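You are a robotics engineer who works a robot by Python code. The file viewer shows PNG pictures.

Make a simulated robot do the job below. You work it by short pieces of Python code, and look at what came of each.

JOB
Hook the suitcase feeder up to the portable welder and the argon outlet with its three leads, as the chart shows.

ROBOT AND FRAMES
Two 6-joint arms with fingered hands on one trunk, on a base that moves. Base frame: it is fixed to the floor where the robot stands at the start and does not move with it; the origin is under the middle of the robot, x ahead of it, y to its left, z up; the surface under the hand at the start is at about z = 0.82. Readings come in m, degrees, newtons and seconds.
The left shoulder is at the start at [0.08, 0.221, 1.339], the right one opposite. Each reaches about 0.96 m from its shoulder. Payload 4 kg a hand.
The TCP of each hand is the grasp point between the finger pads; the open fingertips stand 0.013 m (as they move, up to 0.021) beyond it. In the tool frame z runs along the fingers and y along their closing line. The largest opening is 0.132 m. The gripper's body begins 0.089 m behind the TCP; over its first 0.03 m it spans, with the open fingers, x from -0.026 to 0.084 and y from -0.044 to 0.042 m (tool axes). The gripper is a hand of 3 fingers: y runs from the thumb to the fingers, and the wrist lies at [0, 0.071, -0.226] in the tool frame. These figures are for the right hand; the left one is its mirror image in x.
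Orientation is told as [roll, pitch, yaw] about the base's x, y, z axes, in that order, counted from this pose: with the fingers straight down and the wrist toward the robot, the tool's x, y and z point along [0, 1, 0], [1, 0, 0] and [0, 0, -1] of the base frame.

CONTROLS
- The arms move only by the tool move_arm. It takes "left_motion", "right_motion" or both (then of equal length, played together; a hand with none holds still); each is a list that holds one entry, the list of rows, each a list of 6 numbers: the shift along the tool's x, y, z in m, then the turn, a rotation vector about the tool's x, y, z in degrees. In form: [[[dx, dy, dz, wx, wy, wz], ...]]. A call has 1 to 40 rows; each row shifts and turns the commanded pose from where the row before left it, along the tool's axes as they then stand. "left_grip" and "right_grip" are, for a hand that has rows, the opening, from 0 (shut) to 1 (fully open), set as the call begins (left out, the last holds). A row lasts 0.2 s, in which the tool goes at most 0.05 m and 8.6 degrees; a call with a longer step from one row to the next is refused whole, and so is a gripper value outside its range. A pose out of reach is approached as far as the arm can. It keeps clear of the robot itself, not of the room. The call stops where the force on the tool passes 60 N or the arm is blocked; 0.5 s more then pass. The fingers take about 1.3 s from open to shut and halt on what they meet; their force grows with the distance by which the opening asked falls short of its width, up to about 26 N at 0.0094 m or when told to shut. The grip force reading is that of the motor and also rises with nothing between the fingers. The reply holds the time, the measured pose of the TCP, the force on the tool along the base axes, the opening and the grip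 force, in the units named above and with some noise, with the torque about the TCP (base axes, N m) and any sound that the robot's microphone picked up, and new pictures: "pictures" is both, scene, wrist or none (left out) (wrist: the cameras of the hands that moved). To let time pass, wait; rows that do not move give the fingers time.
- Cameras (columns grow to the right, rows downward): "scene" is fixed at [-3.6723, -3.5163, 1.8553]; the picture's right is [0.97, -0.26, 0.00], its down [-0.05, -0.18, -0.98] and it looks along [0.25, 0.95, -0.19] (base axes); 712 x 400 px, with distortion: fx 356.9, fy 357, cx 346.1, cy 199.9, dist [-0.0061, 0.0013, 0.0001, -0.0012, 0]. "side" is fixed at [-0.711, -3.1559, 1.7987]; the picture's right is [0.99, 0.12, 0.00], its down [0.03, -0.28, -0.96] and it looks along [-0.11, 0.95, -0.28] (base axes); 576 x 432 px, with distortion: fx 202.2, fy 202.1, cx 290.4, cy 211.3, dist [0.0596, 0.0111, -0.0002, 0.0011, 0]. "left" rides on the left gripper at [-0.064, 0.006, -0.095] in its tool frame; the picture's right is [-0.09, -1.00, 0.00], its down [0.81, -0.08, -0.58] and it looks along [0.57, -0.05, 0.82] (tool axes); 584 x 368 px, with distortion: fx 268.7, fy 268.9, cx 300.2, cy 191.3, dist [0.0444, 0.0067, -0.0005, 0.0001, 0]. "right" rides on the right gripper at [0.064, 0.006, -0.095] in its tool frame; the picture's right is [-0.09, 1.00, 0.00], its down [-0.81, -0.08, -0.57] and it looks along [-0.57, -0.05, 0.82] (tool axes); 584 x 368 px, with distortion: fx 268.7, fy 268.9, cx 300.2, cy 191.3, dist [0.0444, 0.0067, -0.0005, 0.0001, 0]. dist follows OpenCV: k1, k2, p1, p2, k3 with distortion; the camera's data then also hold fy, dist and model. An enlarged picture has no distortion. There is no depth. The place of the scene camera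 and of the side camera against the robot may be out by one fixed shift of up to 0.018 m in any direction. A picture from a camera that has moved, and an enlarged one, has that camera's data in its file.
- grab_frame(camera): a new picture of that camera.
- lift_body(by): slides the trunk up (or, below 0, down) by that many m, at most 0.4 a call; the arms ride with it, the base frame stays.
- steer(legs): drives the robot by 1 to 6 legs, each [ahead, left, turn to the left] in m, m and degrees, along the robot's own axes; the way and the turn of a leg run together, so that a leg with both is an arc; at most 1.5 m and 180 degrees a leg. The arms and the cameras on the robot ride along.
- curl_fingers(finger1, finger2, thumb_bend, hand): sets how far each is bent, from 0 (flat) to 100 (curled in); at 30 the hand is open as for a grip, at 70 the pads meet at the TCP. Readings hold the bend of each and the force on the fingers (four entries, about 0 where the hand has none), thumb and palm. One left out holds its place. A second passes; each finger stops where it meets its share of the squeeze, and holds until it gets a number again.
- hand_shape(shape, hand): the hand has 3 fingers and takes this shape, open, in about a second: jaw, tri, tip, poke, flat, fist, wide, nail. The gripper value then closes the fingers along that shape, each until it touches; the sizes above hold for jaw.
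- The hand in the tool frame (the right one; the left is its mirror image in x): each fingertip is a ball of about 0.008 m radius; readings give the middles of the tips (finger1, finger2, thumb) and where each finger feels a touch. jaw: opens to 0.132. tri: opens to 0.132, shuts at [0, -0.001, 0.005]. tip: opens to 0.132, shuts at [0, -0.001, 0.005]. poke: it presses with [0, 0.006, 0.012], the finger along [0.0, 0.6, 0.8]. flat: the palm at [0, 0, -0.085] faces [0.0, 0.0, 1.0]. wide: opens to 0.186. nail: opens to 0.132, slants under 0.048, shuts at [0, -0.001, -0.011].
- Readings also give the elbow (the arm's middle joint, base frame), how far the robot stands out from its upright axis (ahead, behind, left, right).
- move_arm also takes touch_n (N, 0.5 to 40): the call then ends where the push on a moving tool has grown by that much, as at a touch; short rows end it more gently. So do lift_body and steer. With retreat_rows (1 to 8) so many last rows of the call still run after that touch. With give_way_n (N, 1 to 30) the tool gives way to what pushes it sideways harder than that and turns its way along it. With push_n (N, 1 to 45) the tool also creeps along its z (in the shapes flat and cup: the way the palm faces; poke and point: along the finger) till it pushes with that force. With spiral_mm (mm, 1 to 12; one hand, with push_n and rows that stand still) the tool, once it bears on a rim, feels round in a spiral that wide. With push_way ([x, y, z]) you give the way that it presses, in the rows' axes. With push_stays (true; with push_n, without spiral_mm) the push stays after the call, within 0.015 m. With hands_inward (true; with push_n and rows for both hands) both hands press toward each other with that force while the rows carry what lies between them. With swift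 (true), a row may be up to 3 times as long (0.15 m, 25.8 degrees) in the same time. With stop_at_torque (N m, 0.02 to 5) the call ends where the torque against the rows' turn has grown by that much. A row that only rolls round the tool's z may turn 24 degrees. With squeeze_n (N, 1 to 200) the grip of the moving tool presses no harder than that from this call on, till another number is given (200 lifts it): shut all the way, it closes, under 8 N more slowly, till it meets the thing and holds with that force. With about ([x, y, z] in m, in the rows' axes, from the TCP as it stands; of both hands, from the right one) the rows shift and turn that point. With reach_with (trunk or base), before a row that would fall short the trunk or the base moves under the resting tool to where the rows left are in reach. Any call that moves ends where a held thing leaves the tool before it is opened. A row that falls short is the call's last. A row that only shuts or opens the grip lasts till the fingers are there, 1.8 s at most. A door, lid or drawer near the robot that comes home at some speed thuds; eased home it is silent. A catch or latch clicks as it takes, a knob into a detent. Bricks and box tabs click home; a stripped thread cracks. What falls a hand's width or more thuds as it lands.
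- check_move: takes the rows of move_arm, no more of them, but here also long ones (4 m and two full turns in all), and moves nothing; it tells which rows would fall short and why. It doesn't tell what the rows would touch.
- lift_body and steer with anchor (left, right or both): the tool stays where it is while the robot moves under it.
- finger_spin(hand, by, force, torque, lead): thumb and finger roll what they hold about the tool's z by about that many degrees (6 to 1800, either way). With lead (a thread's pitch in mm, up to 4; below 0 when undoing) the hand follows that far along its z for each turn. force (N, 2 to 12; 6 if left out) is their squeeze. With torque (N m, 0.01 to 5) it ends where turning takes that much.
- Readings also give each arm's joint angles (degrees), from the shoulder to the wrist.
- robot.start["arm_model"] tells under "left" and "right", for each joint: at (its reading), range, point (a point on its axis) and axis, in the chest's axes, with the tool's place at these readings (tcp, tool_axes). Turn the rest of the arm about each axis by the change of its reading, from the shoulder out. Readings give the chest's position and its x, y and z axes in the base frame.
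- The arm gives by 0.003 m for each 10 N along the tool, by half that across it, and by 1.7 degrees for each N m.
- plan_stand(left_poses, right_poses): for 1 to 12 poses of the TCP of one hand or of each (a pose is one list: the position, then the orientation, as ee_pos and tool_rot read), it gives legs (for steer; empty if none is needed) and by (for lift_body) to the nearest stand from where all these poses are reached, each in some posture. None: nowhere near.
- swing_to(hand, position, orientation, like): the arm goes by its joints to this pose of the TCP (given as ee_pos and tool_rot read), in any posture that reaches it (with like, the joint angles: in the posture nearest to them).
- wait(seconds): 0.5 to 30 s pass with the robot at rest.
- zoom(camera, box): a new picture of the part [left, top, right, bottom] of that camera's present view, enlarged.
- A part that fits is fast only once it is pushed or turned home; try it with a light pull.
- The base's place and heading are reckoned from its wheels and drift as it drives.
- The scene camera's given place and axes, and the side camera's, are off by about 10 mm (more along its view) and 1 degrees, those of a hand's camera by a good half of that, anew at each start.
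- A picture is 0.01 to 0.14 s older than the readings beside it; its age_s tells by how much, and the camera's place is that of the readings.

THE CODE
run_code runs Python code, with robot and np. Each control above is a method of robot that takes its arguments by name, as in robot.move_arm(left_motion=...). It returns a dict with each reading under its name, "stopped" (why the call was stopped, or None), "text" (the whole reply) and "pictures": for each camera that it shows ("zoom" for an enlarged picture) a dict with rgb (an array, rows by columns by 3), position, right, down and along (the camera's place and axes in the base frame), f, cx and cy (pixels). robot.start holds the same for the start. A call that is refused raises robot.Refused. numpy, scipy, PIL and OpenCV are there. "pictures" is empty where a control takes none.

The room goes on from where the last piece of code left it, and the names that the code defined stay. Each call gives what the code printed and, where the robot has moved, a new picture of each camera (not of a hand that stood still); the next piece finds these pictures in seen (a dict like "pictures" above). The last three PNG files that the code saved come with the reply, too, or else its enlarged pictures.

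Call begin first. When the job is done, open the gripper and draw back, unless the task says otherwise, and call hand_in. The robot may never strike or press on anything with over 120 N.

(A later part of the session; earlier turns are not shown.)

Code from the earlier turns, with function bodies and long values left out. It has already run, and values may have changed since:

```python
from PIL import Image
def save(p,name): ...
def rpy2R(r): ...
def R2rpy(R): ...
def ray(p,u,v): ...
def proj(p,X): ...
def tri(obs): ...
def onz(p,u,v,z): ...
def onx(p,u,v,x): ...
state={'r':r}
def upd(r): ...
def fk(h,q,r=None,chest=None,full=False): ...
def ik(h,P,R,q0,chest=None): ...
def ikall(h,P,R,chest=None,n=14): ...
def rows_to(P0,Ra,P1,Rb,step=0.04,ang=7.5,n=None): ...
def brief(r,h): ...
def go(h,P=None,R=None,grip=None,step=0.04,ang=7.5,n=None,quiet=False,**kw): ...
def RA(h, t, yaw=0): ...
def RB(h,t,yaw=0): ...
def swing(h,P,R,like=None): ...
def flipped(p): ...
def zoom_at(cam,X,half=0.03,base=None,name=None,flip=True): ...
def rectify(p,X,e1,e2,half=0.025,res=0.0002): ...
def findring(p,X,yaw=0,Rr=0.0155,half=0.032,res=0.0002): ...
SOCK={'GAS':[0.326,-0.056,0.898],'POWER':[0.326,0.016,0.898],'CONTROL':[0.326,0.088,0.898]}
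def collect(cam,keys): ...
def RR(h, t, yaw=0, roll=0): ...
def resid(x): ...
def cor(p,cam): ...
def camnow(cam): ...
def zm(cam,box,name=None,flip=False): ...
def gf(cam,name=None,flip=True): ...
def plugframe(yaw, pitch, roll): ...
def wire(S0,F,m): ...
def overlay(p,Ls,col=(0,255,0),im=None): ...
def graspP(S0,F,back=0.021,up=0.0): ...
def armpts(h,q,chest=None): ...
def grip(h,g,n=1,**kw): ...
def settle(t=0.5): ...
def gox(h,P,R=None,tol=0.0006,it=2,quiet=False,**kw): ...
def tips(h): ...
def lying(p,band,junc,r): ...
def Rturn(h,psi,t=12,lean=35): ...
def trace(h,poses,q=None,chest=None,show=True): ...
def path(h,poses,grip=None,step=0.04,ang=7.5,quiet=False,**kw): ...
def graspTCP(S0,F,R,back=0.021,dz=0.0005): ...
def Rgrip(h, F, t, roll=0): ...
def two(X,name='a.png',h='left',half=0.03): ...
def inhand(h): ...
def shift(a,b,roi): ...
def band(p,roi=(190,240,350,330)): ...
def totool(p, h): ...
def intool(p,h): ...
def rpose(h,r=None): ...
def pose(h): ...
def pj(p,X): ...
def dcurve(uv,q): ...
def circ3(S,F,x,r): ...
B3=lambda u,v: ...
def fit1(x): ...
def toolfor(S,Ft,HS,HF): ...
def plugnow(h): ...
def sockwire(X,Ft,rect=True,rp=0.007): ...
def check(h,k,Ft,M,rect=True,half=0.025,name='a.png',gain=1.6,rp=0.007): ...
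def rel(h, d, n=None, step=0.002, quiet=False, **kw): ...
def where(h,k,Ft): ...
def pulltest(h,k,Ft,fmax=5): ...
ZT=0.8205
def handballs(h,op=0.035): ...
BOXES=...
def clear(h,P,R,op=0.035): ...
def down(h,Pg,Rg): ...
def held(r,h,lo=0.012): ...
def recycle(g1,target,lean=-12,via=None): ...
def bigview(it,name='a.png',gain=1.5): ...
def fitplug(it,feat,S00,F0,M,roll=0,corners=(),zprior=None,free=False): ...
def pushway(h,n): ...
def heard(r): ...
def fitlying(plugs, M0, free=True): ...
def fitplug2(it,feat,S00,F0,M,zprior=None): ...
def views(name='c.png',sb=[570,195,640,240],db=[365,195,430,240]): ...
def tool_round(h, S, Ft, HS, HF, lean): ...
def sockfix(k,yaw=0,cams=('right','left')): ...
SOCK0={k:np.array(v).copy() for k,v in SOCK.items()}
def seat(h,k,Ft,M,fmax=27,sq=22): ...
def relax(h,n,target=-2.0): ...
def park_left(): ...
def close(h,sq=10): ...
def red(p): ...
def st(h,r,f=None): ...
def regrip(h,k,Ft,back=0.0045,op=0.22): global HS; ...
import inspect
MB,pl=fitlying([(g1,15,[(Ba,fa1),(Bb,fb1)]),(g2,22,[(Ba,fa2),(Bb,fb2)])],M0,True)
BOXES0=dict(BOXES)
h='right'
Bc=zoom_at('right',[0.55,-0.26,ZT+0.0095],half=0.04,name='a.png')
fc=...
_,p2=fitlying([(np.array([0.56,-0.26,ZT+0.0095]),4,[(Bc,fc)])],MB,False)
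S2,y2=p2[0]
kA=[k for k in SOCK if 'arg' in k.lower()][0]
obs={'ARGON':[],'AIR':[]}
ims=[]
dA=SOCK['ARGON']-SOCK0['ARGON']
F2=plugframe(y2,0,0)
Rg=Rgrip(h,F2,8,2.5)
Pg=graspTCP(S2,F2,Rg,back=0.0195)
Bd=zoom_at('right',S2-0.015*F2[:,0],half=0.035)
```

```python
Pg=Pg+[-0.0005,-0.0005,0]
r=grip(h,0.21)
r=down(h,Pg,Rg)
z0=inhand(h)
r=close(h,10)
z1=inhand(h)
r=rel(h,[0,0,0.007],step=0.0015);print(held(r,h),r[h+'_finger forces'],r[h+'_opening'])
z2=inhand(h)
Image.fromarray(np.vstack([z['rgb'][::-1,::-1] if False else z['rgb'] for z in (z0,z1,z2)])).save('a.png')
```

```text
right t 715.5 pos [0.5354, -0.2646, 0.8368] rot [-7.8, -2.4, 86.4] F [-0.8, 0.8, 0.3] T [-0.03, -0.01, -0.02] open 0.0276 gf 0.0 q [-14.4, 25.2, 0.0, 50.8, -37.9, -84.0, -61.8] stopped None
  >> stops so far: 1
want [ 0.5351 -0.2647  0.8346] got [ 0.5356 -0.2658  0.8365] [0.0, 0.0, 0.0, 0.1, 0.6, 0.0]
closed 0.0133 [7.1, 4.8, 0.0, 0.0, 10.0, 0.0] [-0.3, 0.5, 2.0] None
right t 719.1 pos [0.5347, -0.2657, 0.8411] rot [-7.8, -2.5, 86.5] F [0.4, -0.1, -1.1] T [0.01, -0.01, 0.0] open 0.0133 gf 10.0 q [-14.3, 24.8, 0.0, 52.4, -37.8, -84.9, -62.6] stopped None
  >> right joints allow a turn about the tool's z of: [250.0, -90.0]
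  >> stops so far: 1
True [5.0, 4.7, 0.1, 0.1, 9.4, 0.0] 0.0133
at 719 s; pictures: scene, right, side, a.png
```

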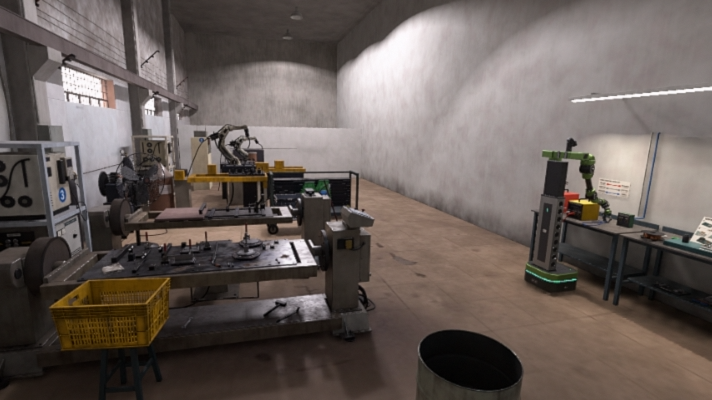

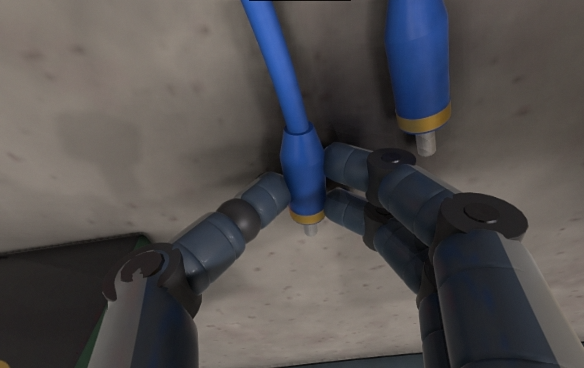

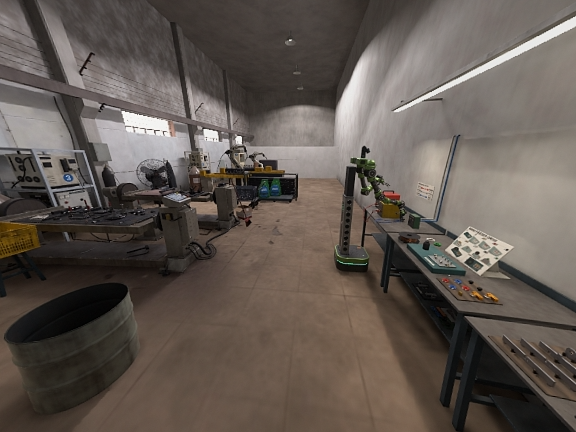

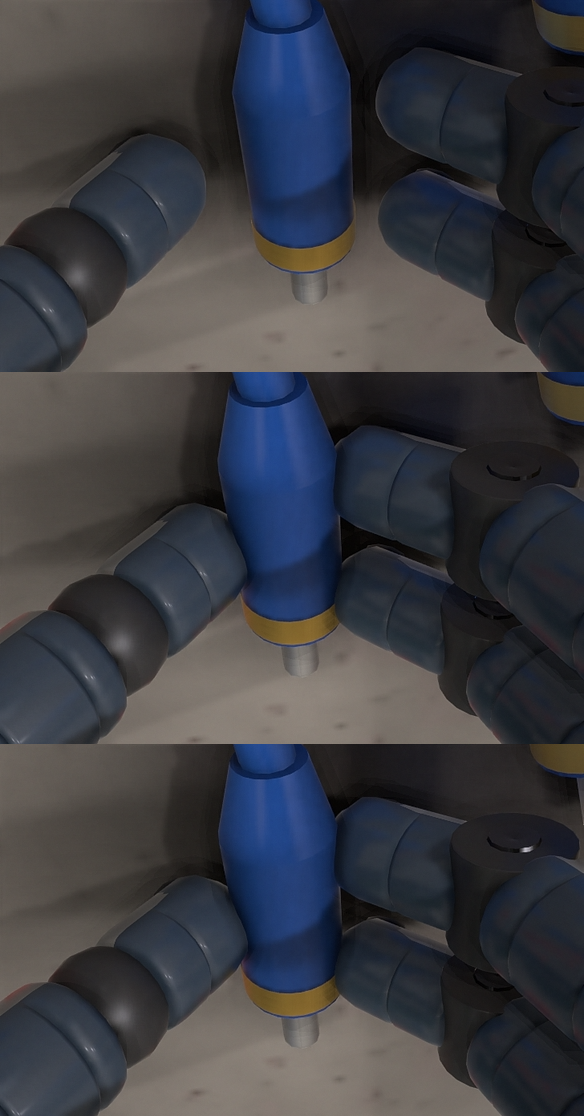

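```python
r=rel(h,[-0.005,0,0.02],step=0.004);print(held(r,h,0.009),r[h+'_finger forces'])
r=grip(h,0.0,n=2,squeeze_n=13);print(r[h+'_opening'],r[h+'_finger forces'])
r=rel(h,[-0.03,0,0.04],step=0.008);print(held(r,h,0.009),r[h+'_finger forces'],r[h+'_fingertips'])
z3=inhand(h);it=intool(z3,h);bigview(it,'a.png',1.6)
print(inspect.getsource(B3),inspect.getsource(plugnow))
```

```text
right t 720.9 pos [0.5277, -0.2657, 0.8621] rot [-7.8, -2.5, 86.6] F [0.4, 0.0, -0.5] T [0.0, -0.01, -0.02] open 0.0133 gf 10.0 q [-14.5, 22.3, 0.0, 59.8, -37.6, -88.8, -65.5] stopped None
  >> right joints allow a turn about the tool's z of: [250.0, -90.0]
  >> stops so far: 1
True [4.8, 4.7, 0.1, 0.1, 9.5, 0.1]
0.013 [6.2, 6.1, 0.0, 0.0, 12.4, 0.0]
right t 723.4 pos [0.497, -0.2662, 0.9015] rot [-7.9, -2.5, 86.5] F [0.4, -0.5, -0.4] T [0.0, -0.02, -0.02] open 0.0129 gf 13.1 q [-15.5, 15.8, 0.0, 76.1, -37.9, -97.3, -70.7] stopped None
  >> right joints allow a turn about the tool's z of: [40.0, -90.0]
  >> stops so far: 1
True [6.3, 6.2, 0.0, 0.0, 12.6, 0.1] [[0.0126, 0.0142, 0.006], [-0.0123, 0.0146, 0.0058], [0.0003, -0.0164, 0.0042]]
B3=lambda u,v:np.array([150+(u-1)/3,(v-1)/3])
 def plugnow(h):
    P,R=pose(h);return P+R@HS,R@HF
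at 723 s; pictures: scene, right, side, a.png
```

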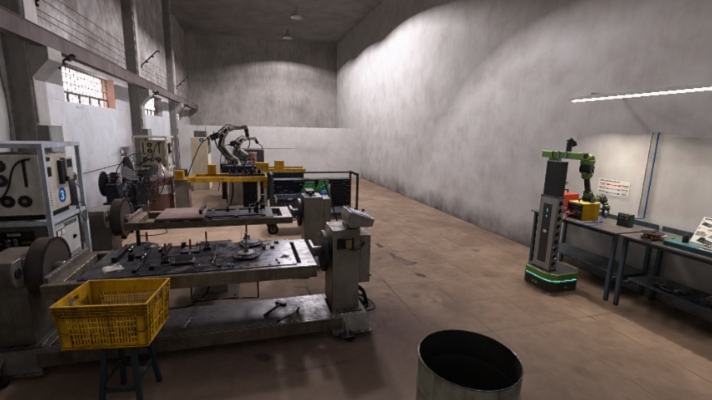

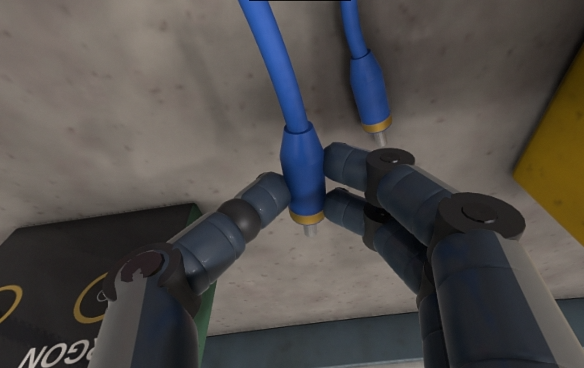

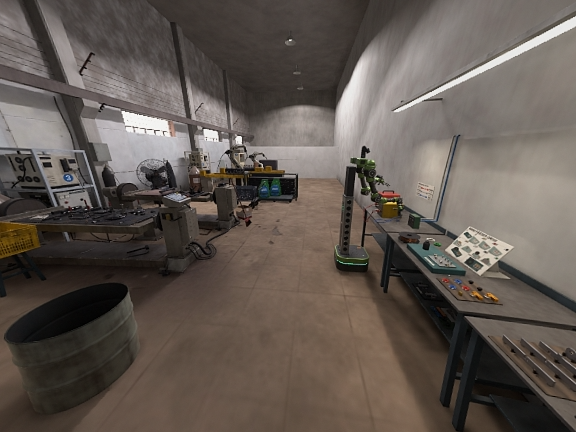

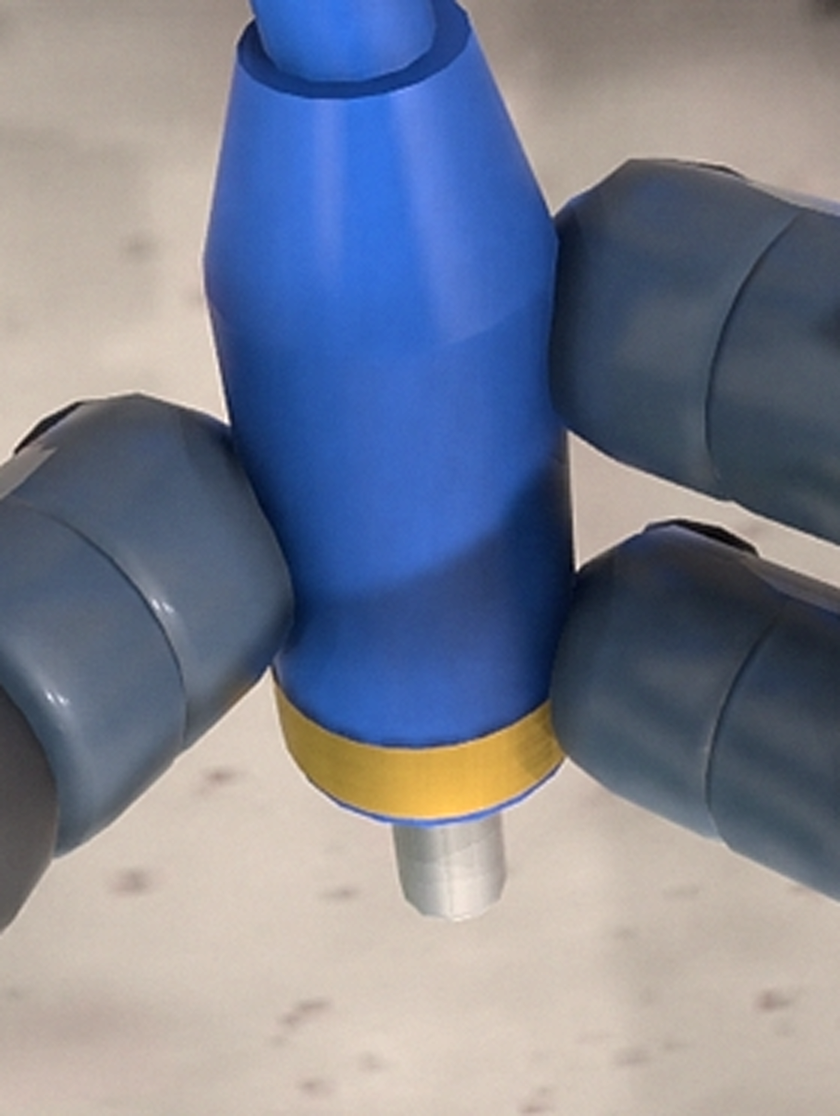

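```python
feat=dict(cone=[(237,52),(270,87),(340,98),(430,77),(470,22)],rear=[(204,268),(558,240),(400,360),(500,328)],sh=[(289,750),(340,803),(430,826),(520,801)],tip=[(402,885),(455,920),(505,880)])
feat={k:[B3(*q) for q in v] for k,v in feat.items()}
F00=Rg.T@F2;S00=Rg.T@(S2-np.array([0.5356,-0.2658,0.836]));print(S00,F00[:,0])
HS,HF=fitplug2(it,feat,S00,F00,MB)
Image.fromarray(overlay(it,wire(HS,HF,MB))).save('a.png')
k='ARGON';Ft=plugframe(-1,0,0)
for lean in (0,5,10):
    P,R=tool_round(h,SOCK[k]-0.004*Ft[:,0],Ft,HS,HF,lean);print(lean,P,clear(h,P,R,0.016),trace(h,[(P,R)]))
for d,yaw,t in (([-0.13,0.23,0.065],-62,35),([-0.13,0.19,0.065],-55,35),([-0.15,0.17,0.05],-50,30),([-0.12,0.17,0.05],-58,25)):
    P=SOCK[k]+d;R=RR('left',t,yaw);print(d,yaw,clear('left',P,R,0.1),trace('left',[(P,R)]))
```

```text
[-0.019   0.0015  0.0095] [-0.9903  0.      0.1392]
[-0.0198 -0.0013  0.0112] [ 0.0646 -1.9514] 0.009499999954279597 axis [-0.9944  0.0026  0.1055] res 1.2
[ 0.537 -0.4    0.905] [ -0.  21.  69. -40. -86. -84.] 0.0 el [ 0.17 -0.33  1.17] wr [ 0.515 -0.329  1.129]
0 [ 0.5371 -0.4     0.9051] [(0.0015, 1, 'outlets'), (0.0035, 0, 'outlets'), (0.0082, 3, 'outlets')] 3.0640298884065324e-12
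[ 0.537 -0.401  0.905] [  2.  21.  70. -35. -86. -87.] 0.0 el [ 0.17 -0.34  1.17] wr [ 0.514 -0.349  1.135]
5 [ 0.5371 -0.4008  0.9052] [(0.0016, 1, 'outlets'), (0.0035, 0, 'outlets'), (0.0067, 2, 'outlets')] 6.190371160810514e-11
[ 0.537 -0.402  0.905] [  4.  21.  70. -30. -85. -89.] 0.0 el [ 0.17 -0.35  1.17] wr [ 0.514 -0.37   1.138]
10 [ 0.5371 -0.4016  0.9052] [(0.0016, 1, 'outlets'), (0.0035, 0, 'outlets'), (0.0044, 2, 'outlets')] 7.651905206516097e-10
[ 0.432 -0.172  0.961] [ -33.   -3.  102.  -25.  -54. -100.] 0.0 el [0.02 0.09 1.13] wr [ 0.309 -0.091  1.146]
[-0.13, 0.23, 0.065] -62 [(-0.02, 15, 'feeder'), (-0.0189, 12, 'feeder'), (-0.0068, 10, 'feeder')] 9.55084986021049e-11
[ 0.432 -0.212  0.961] [-41.   1.  97. -36. -61. -85.] 0.0 el [0.04 0.08 1.13] wr [ 0.3   -0.146  1.146]
[-0.13, 0.19, 0.065] -55 [(0.0006, 15, 'feeder'), (0.0198, 12, 'feeder'), (0.0255, 10, 'feeder')] 3.380861092468532e-14
[ 0.412 -0.232  0.946] [-47.   4.  93. -41. -70. -78.] 0.0 el [0.05 0.06 1.14] wr [ 0.285 -0.191  1.141]
[-0.15, 0.17, 0.05] -50 [(0.0302, 15, 'feeder'), (0.0429, 10, 'feeder'), (0.0479, 12, 'feeder')] 2.608834314018316e-12
[ 0.442 -0.232  0.946] [-42.   9.  88. -35. -67. -92.] 0.0 el [0.07 0.04 1.14] wr [ 0.331 -0.188  1.151]
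[-0.12, 0.17, 0.05] -58 [(0.0249, 15, 'feeder'), (0.0512, 12, 'feeder'), (0.0538, 10, 'feeder')] 8.735166853400957e-14
at 723 s; pictures: a.png
```

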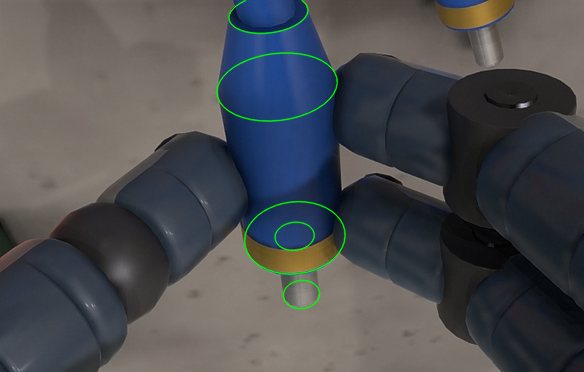

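```python
def stand(gap,lean=2): return tool_round(h,SOCK[k]-(MB['p']+gap)*Ft[:,0],Ft,HS,HF,lean)
P,R=stand(0.022)
r=gox(h,P,R,step=0.015);print(held(r,h,0.009),r[h+'_finger forces'])
z=zoom_at(h,SOCK[k],half=0.035);o,im=findring(z,SOCK[k],yaw=-1)
if o:
    d=o['X']-z['position'];print(o,z['position']+d*0.0312/np.mean(o['d']))
S,Fp=plugnow(h);z=zoom_at(h,SOCK[k]-0.015*Ft[:,0],half=0.04)
z=dict(z);z['rgb']=np.clip(z['rgb']*1.6,0,255).astype(np.uint8)
im=overlay(z,wire(S,Fp,MB));im=overlay(z,sockwire(SOCK[k],Ft,False,0.0045),col=(255,0,0),im=im)
Image.fromarray(np.hstack([z['rgb'],im])).save('a.png')
```

```text
right t 728.1 pos [0.5022, -0.4011, 0.9048] rot [-5.8, -2.1, 88.8] F [-0.3, -0.2, -0.3] T [0.01, 0.05, 0.0] open 0.013 gf 12.7 q [0.6, 14.1, 0.0, 79.0, -37.9, -88.4, -87.4] stopped None
  >> right joints allow a turn about the tool's z of: [50.0, -70.0]
  >> stops so far: 1
True [6.8, 6.1, 0.0, 0.1, 12.7, 0.0]
{'X': array([ 0.562 , -0.4012,  0.8969]), 'score': 0.7385936379432678, 'd': (0.030816772460937503, 0.03090628356933594), 'n': 72} [ 0.5635 -0.4012  0.8958]
at 728 s; pictures: scene, right, side, a.png
```

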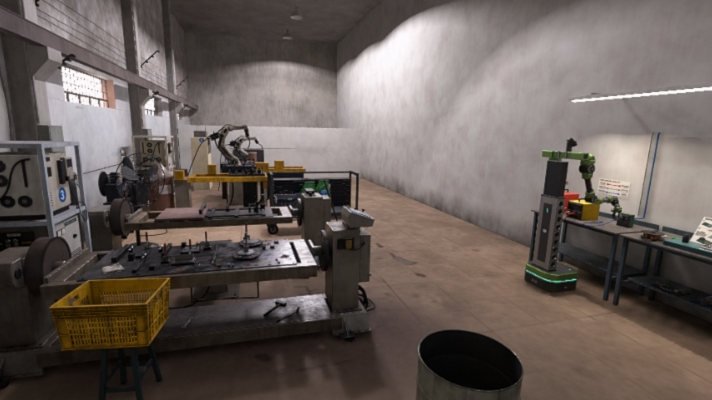

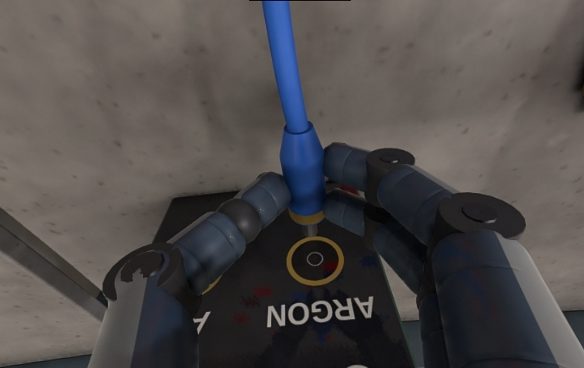

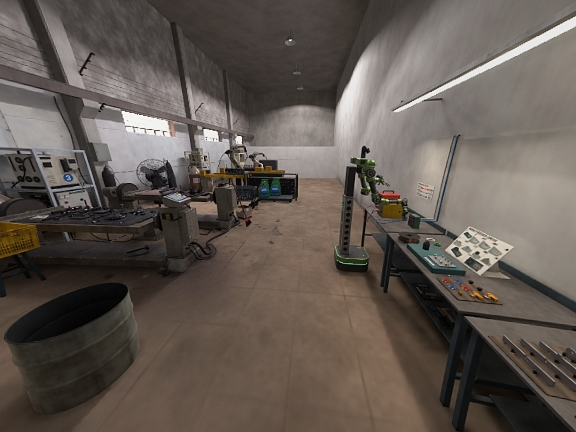

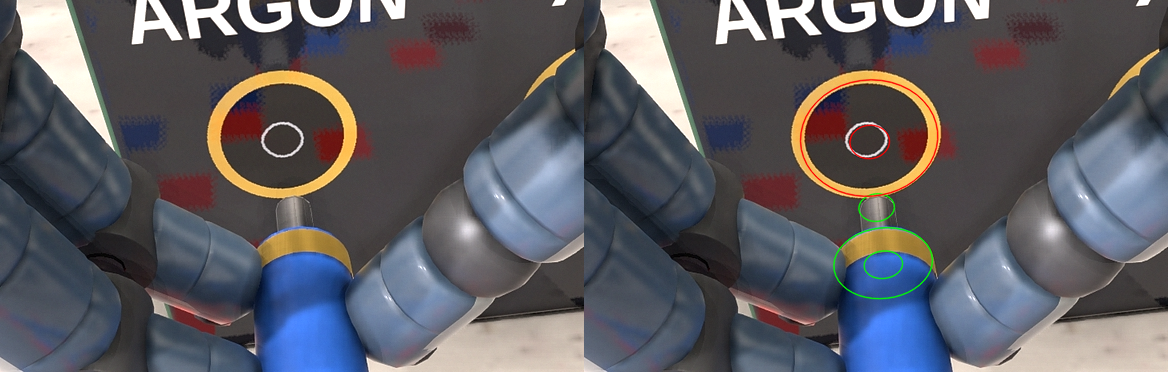

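```python
SOCK[k]=np.array([0.563,-0.4012,0.8961])
def look1(h,k,Ft,M,name='a.png',half=0.022,gain=1.6):
    S,Fp=plugnow(h);print('tip offset mm',(Ft.T@(S+M['p']*Fp[:,0]-SOCK[k])*1000).round(1),'axis',(Ft.T@Fp[:,0]).round(3))
    z0=zoom_at(h,SOCK[k]-0.006*Ft[:,0],half=half)
    z=dict(z0);z['rgb']=np.clip(z['rgb']*gain,0,255).astype(np.uint8)
    im=overlay(z,wire(S,Fp,M));im=overlay(z,sockwire(SOCK[k],Ft,False,0.0045),col=(255,0,0),im=im)
    Image.fromarray(np.hstack([z['rgb'],im])).save(name);return z0
P,R=stand(0.005)
r=gox(h,P,R,step=0.004,tol=0.0004);print(held(r,h,0.009),r[h+'_finger forces'])
z=look1(h,k,Ft,MB)
```

```text
right t 731.8 pos [0.5194, -0.4007, 0.9041] rot [-5.8, -2.2, 88.9] F [-0.5, -0.2, -0.9] T [-0.01, 0.01, -0.01] open 0.0137 gf 13.2 q [0.7, 17.1, 0.0, 74.7, -38.0, -87.5, -86.7] stopped None
  >> right joints allow a turn about the tool's z of: [60.0, -70.0]
  >> stops so far: 1
True [7.4, 5.5, 0.0, 0.0, 12.8, 0.1]
tip offset mm [-5.3 -0.4 -1.8] axis [ 1.     0.    -0.006]
at 732 s; pictures: scene, right, side, a.png
```

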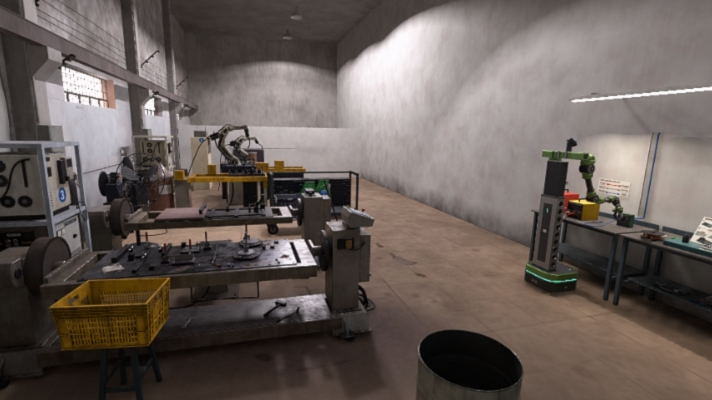

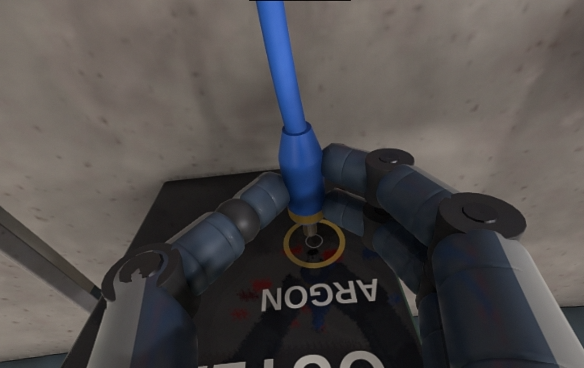

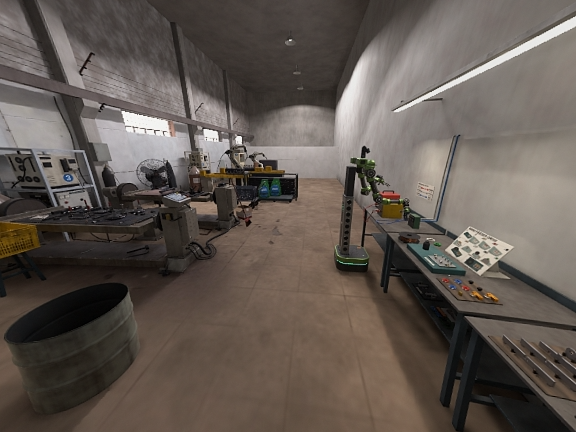

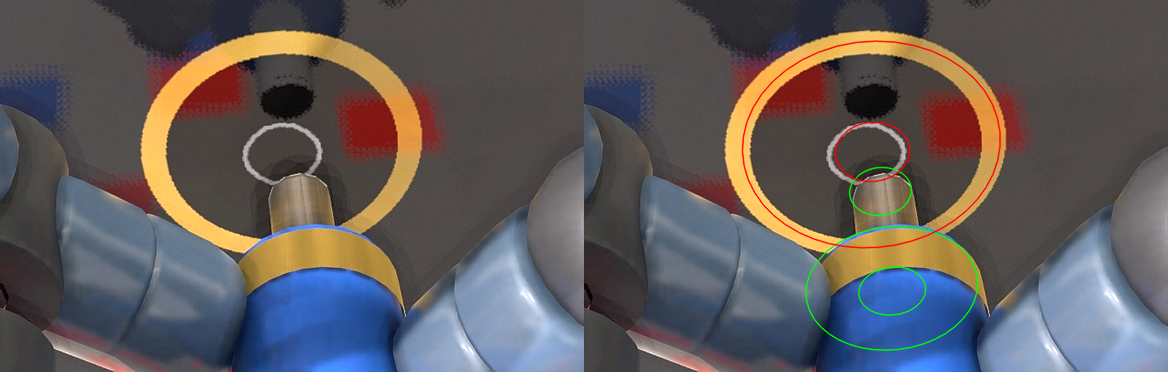

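```python
SOCK[k]=SOCK[k]+[0,0.0004,0]
r=rel(h,[0.001,0.0013,0.0008],step=0.001,quiet=True);r=settle();z=look1(h,k,Ft,MB,'b.png')
r=rel(h,0.010*Ft[:,0],step=0.001,touch_n=2.5);r=settle();print(r[h+'_contact_force'],r[h+'_finger forces'])
z=look1(h,k,Ft,MB)
```

```text
tip offset mm [-2.7 -0.8 -0.4] axis [ 1.    -0.002 -0.005]
right t 735.3 pos [0.5287, -0.3985, 0.9054] rot [-5.8, -2.2, 88.9] F [-0.4, 0.6, 0.0] T [-0.01, 0.0, -0.01] open 0.0138 gf 13.3 q [0.5, 18.8, 0.0, 72.5, -38.0, -87.2, -86.2] stopped None
  >> right joints allow a turn about the tool's z of: [70.0, -70.0]
  >> stops so far: 1
[-0.4, 0.3, -0.5] [6.6, 5.3, 0.0, 0.0, 12.2, 0.0]
tip offset mm [ 5.9 -0.1 -0.7] axis [ 1.     0.    -0.006]
at 736 s; pictures: scene, right, side, b.png, a.png
```

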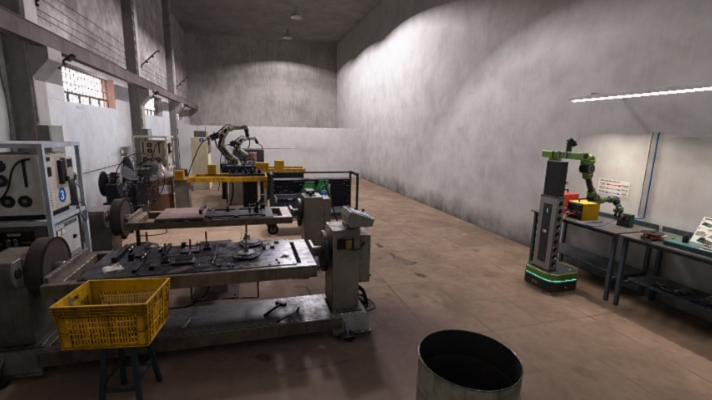

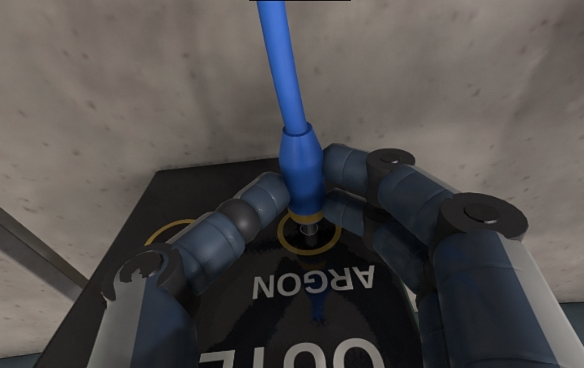

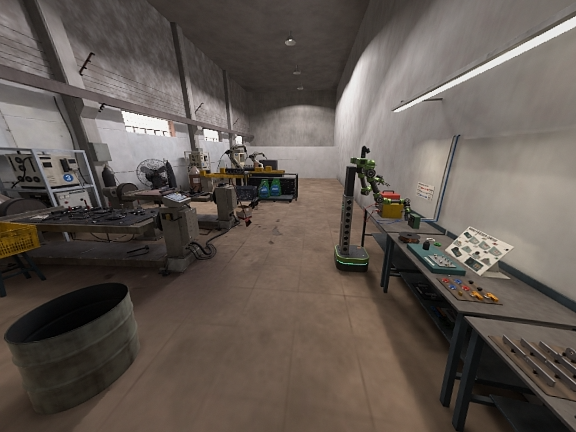

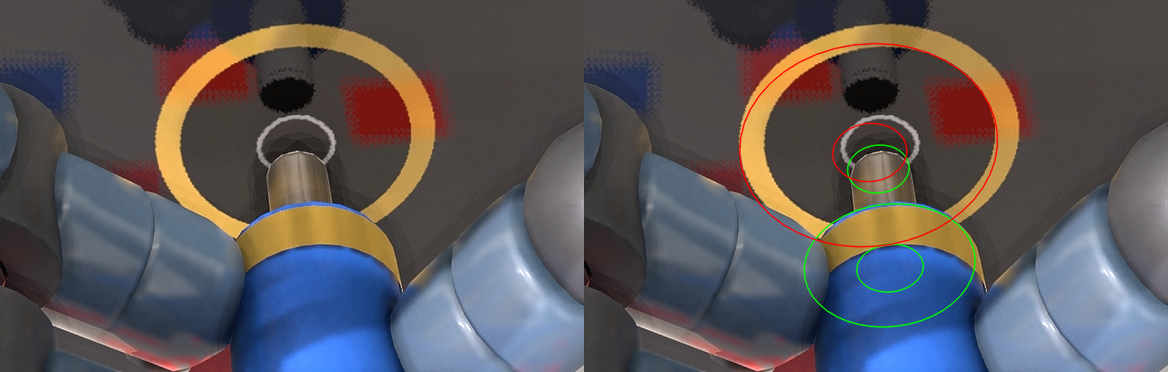

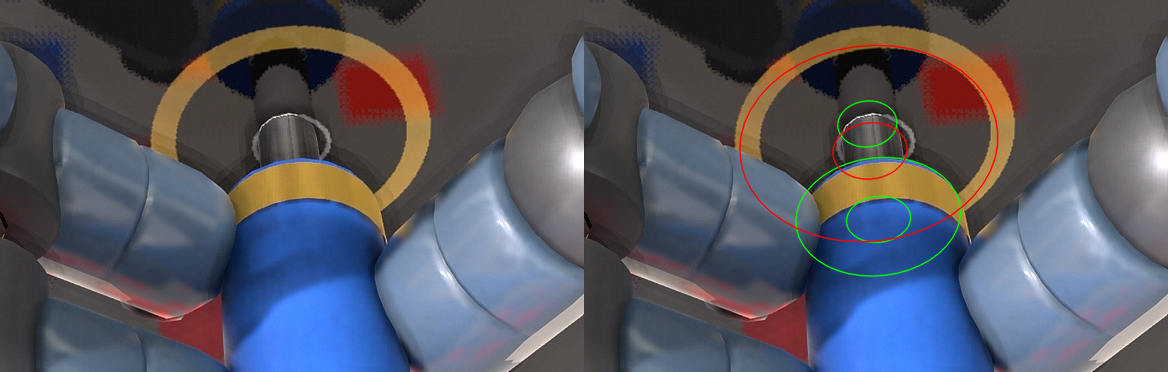

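```python
r=rel(h,[0.001,-0.0003,-0.0004],step=0.001,quiet=True)
r=seat(h,k,Ft,MB,fmax=8,sq=14)
z=look1(h,k,Ft,MB,half=0.03)
```

```text
[-3.   0.1 -0.4] [0.0, 0.01, -0.02] 0.0138 [6.7, 5.3] [] None shoulder offset mm [-9.5 -2.1 -0.3]
[-6.   0.  -0.9] [0.01, 0.02, 0.04] 0.0139 [6.7, 6.9] [] None shoulder offset mm [-7.8 -1.9 -0.8]
[-8.2  0.6 -0.9] [0.01, 0.04, 0.05] 0.0139 [6.6, 7.2] [] None shoulder offset mm [-7.1 -0.6 -0.8]
tip offset mm [ 9.9 -0.6 -1. ] axis [ 1.    0.   -0.01]
at 739 s; pictures: scene, right, side, a.png
```

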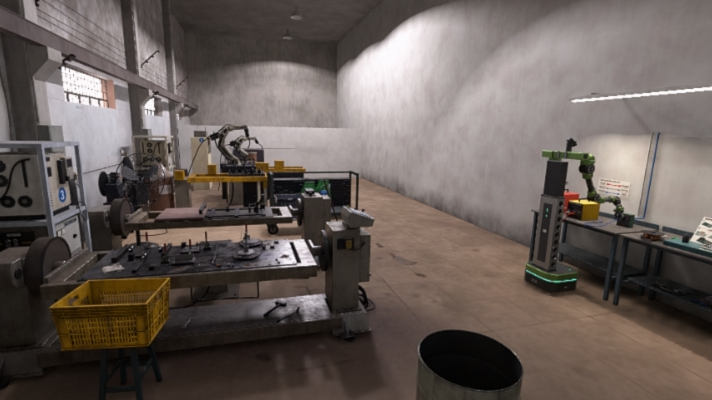

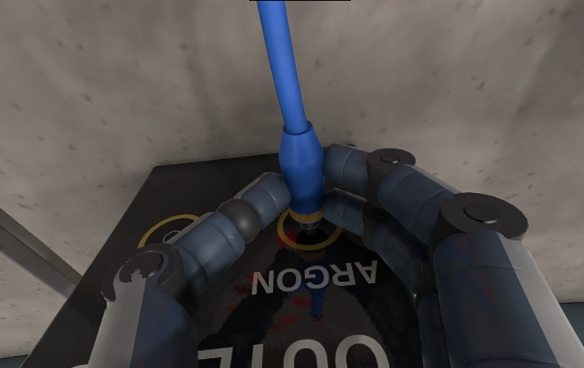

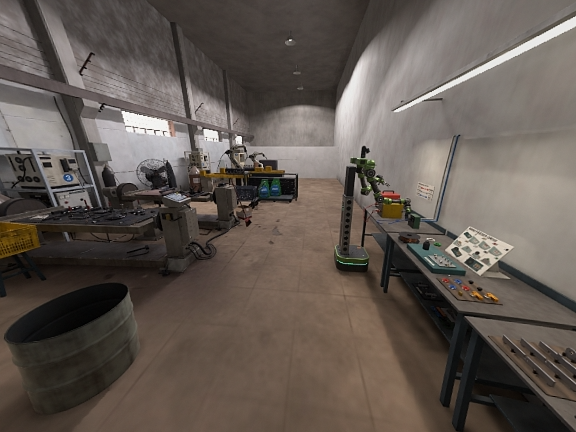

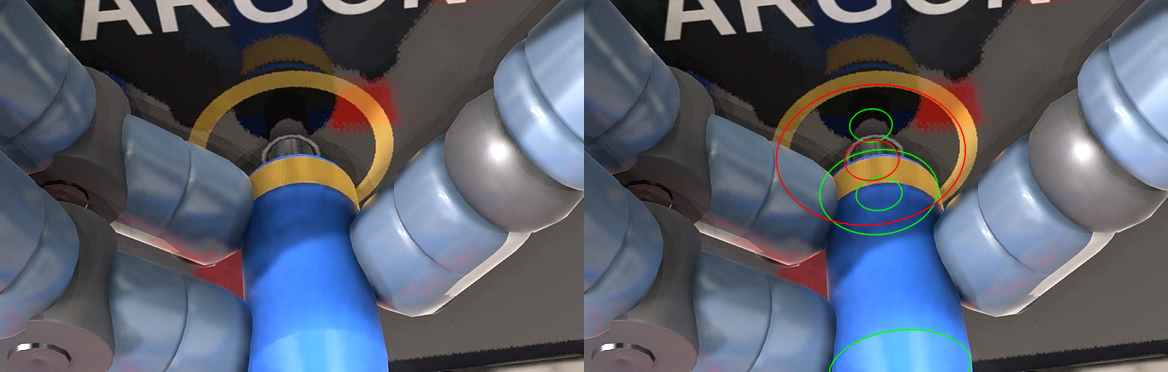

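```python
SOCK[k]=SOCK[k]+[0.003,-0.001,-0.001]
r=grip(h,0.0,n=2,squeeze_n=17);print(r[h+'_opening'],r[h+'_finger forces'],r[h+'_contact_force'])
def pushto(h,k,Ft,gap,fmax,nmax=10):
    n=Ft[:,0]
    for i in range(nmax):
        F=np.array(state['r'][h+'_contact_force']);lat=F-(F@n)*n
        r=rel(h,0.002*n+np.clip(lat*0.00012,-0.0004,0.0004)*(np.linalg.norm(lat)>2),step=0.001,quiet=True)
        F=np.array(r[h+'_contact_force']);print(F,r[h+'_ft_torque'],r[h+'_opening'],r[h+'_finger forces'],heard(r),r['stopped'],end=' ');o=where(h,k,Ft)
        if heard(r) or r['stopped'] or -F@n>fmax or o[0]>-gap: break
    return r
r=pushto(h,k,Ft,0.0045,13)
z=look1(h,k,Ft,MB,half=0.03)
```

```text
0.0134 [7.9, 7.6, 0.0, 0.0, 14.5, 0.0] [-7.5, 0.7, -0.9]
[-6.9  0.  -0.9] [-0.02, 0.09, -0.01] 0.0133 [7.6, 7.5, 0.0, 0.0, 14.5, 0.1] [] None shoulder offset mm [-7.4  0.3  0.6]
[-7.3 -0.1 -2.3] [0.0, 0.03, 0.0] 0.0133 [7.9, 7.2, 0.0, 0.0, 14.4, 0.0] [] None shoulder offset mm [-5.9 -0.1  0.2]
[-11.4   0.3  -0.2] [0.01, 0.02, -0.02] 0.0133 [7.5, 8.2, 0.1, 0.1, 15.0, 0.0] [] None shoulder offset mm [-6.5  0.1 -0.9]
[-11.7   0.2   0.1] [0.01, 0.0, 0.0] 0.0133 [7.7, 7.7, 0.1, 0.0, 14.6, 0.0] [] None shoulder offset mm [-2.7  0.5 -1.6]
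tip offset mm [14.3  0.5 -1.8] axis [ 1.     0.001 -0.013]
at 743 s; pictures: scene, right, side, a.png
```

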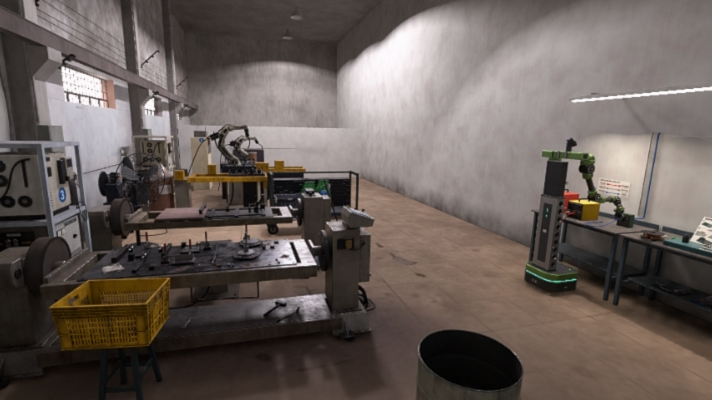

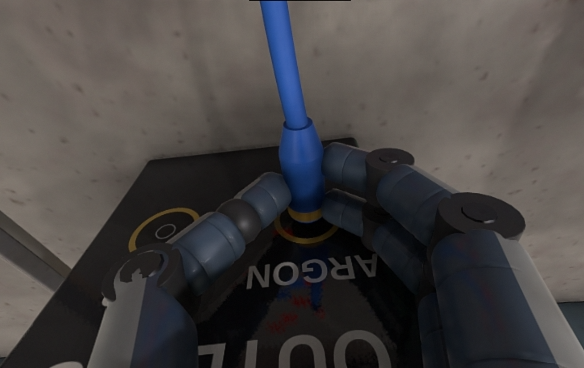

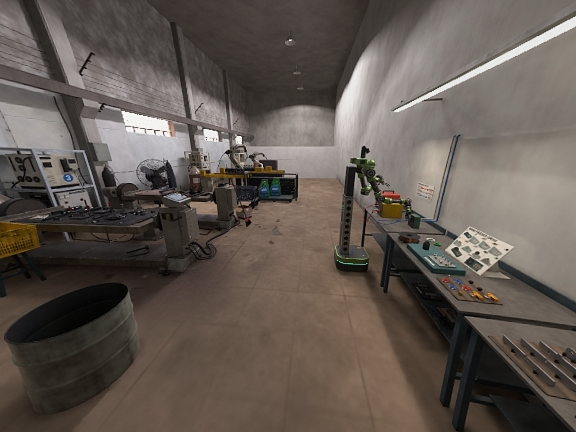

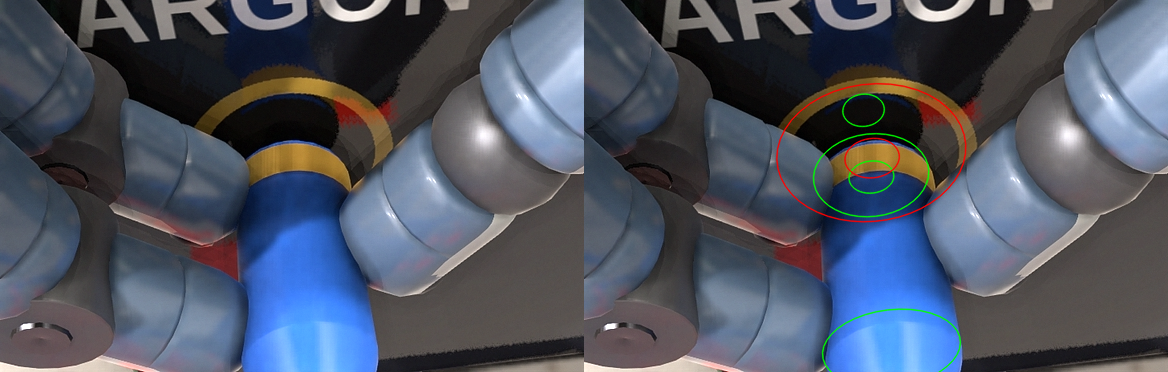

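```python
n=Ft[:,0]
relax(h,n);r=settle()
Ps=np.mean([ (settle() and plugnow(h)[0]) for _ in range(3)],0);Sreal=Ps-0.002*n;print('shoulder',Sreal,Sreal-SOCK[k])
r=grip(h,0.22);z=look1(h,k,Ft,MB,'b.png',half=0.03)
Rn=Rgrip(h,Ft,13,1);Pn=graspTCP(Sreal,Ft,Rn,back=0.0235,dz=0.0)
print(Pn,pose(h)[0],clear(h,Pn+0.0055*n,Rn,0.016))
r=gox(h,Pn,Rn,step=0.002,ang=2,tol=0.0008,it=1)
HS=Rn.T@(Sreal-Pn);HF=Rn.T@Ft;print(HS)
z=look1(h,k,Ft,MB,'a.png',half=0.035)
```

```text
relaxed [-2.3, 0.4, -1.7] [7.7, 6.7, 0.0, 0.1, 14.4, 0.1]
shoulder [ 0.5597 -0.4006  0.8948] [-0.0063  0.0012 -0.0003]
tip offset mm [14.4  0.8 -1.1] axis [ 1.    -0.001 -0.007]
[ 0.5352 -0.4003  0.8995] [ 0.5426 -0.3995  0.9033] [(-0.0007, 1, 'outlets'), (-0.0003, 0, 'outlets'), (0.0095, 2, 'outlets')]
right t 752.6 pos [0.5318, -0.4004, 0.8986] rot [-12.8, -1.1, 88.8] F [0.4, -0.7, 0.9] T [0.0, 0.0, -0.01] open 0.0292 gf 0.0 q [0.1, 15.0, 0.0, 75.9, -39.6, -81.7, -81.1] stopped None
  >> right joints allow a turn about the tool's z of: [270.0, -70.0]
  >> stops so far: 1
[-0.0229  0.      0.0101]
tip offset mm [ 8.4  0.8 -0.9] axis [ 1.    -0.001 -0.004]
at 753 s; pictures: scene, right, side, b.png, a.png
```

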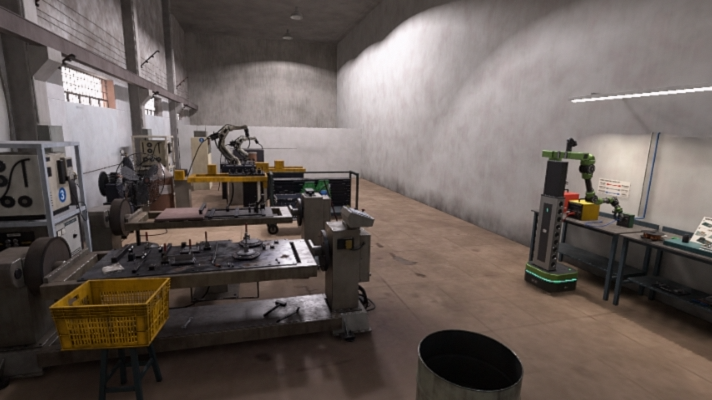

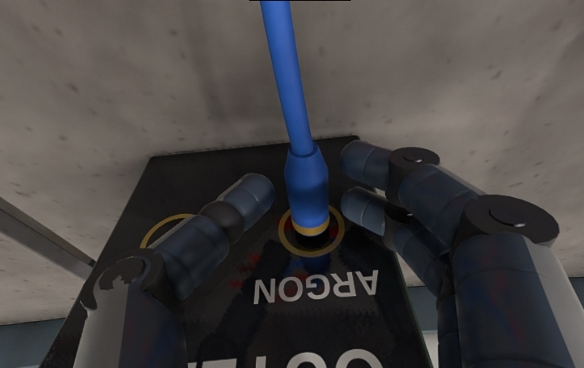

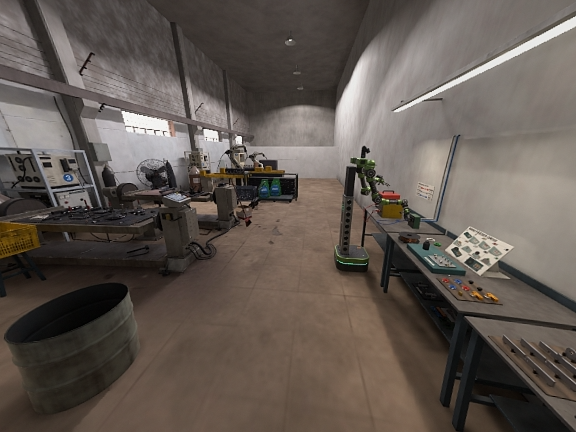

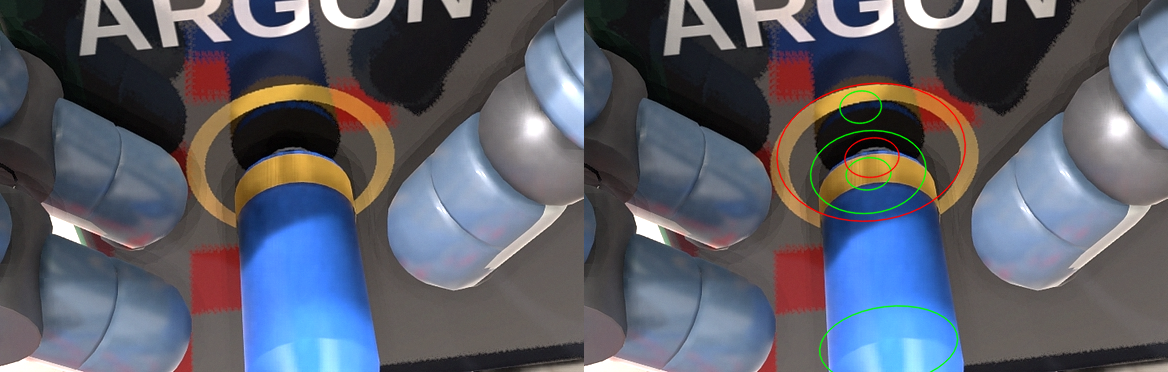

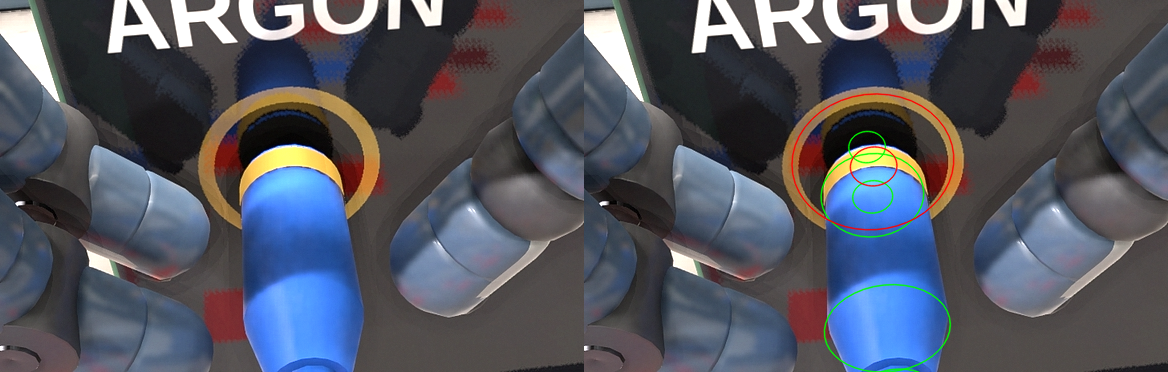

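```python
r=rel(h,[0.001,-0.0007,0],step=0.001,quiet=True)
r=grip(h,0.0,n=6,squeeze_n=22);print(r[h+'_opening'],r[h+'_finger forces'],r[h+'_contact_force'])
P,R=pose(h);HS=R.T@(Sreal-P);print(HS)
r=pushto(h,k,Ft,-0.003,19)
z=look1(h,k,Ft,MB,'a.png',half=0.035)
```

```text
0.0147 [9.7, 11.2, 0.0, 0.1, 20.6, 0.0] [0.1, 1.1, -0.2]
[-0.0226  0.0002  0.0096]
[-2.5  1.6  0.3] [0.04, 0.02, 0.04] 0.0147 [9.8, 11.5, 0.0, 0.0, 20.1, 0.0] [] None shoulder offset mm [-6.6 -0.8 -0.8]
[-5.6  1.8  1.3] [0.02, 0.02, 0.03] 0.0147 [9.8, 11.5, 0.1, 0.0, 20.5, 0.0] [] None shoulder offset mm [-6.5 -0.9 -1. ]
[-10.6   2.5   0.2] [0.01, 0.02, 0.07] 0.0148 [10.2, 11.6, 0.0, 0.0, 20.7, 0.1] [] None shoulder offset mm [-5.7 -0.2 -0.8]
[-12.7   1.    0.2] [-0.01, 0.04, 0.02] 0.0151 [10.4, 12.0, 0.0, 0.1, 21.7, 0.1] [] None shoulder offset mm [-5.2  1.9 -0.6]
[-16.5   0.1   0.8] [0.02, 0.07, 0.0] 0.0152 [10.2, 11.5, 0.0, 0.0, 22.1, 0.1] [] None shoulder offset mm [-2.7  0.9 -0. ]
[-12.3  -0.1  -0.5] [-0.02, 0.04, 0.02] 0.0152 [10.0, 11.8, 0.0, 0.0, 21.8, 0.0] ['heard: snap'] None shoulder offset mm [ 0.3  0.3 -0.6]
tip offset mm [17.3  0.3 -0.9] axis [ 1.    -0.003 -0.014]
at 759 s; pictures: scene, right, side, a.png
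```

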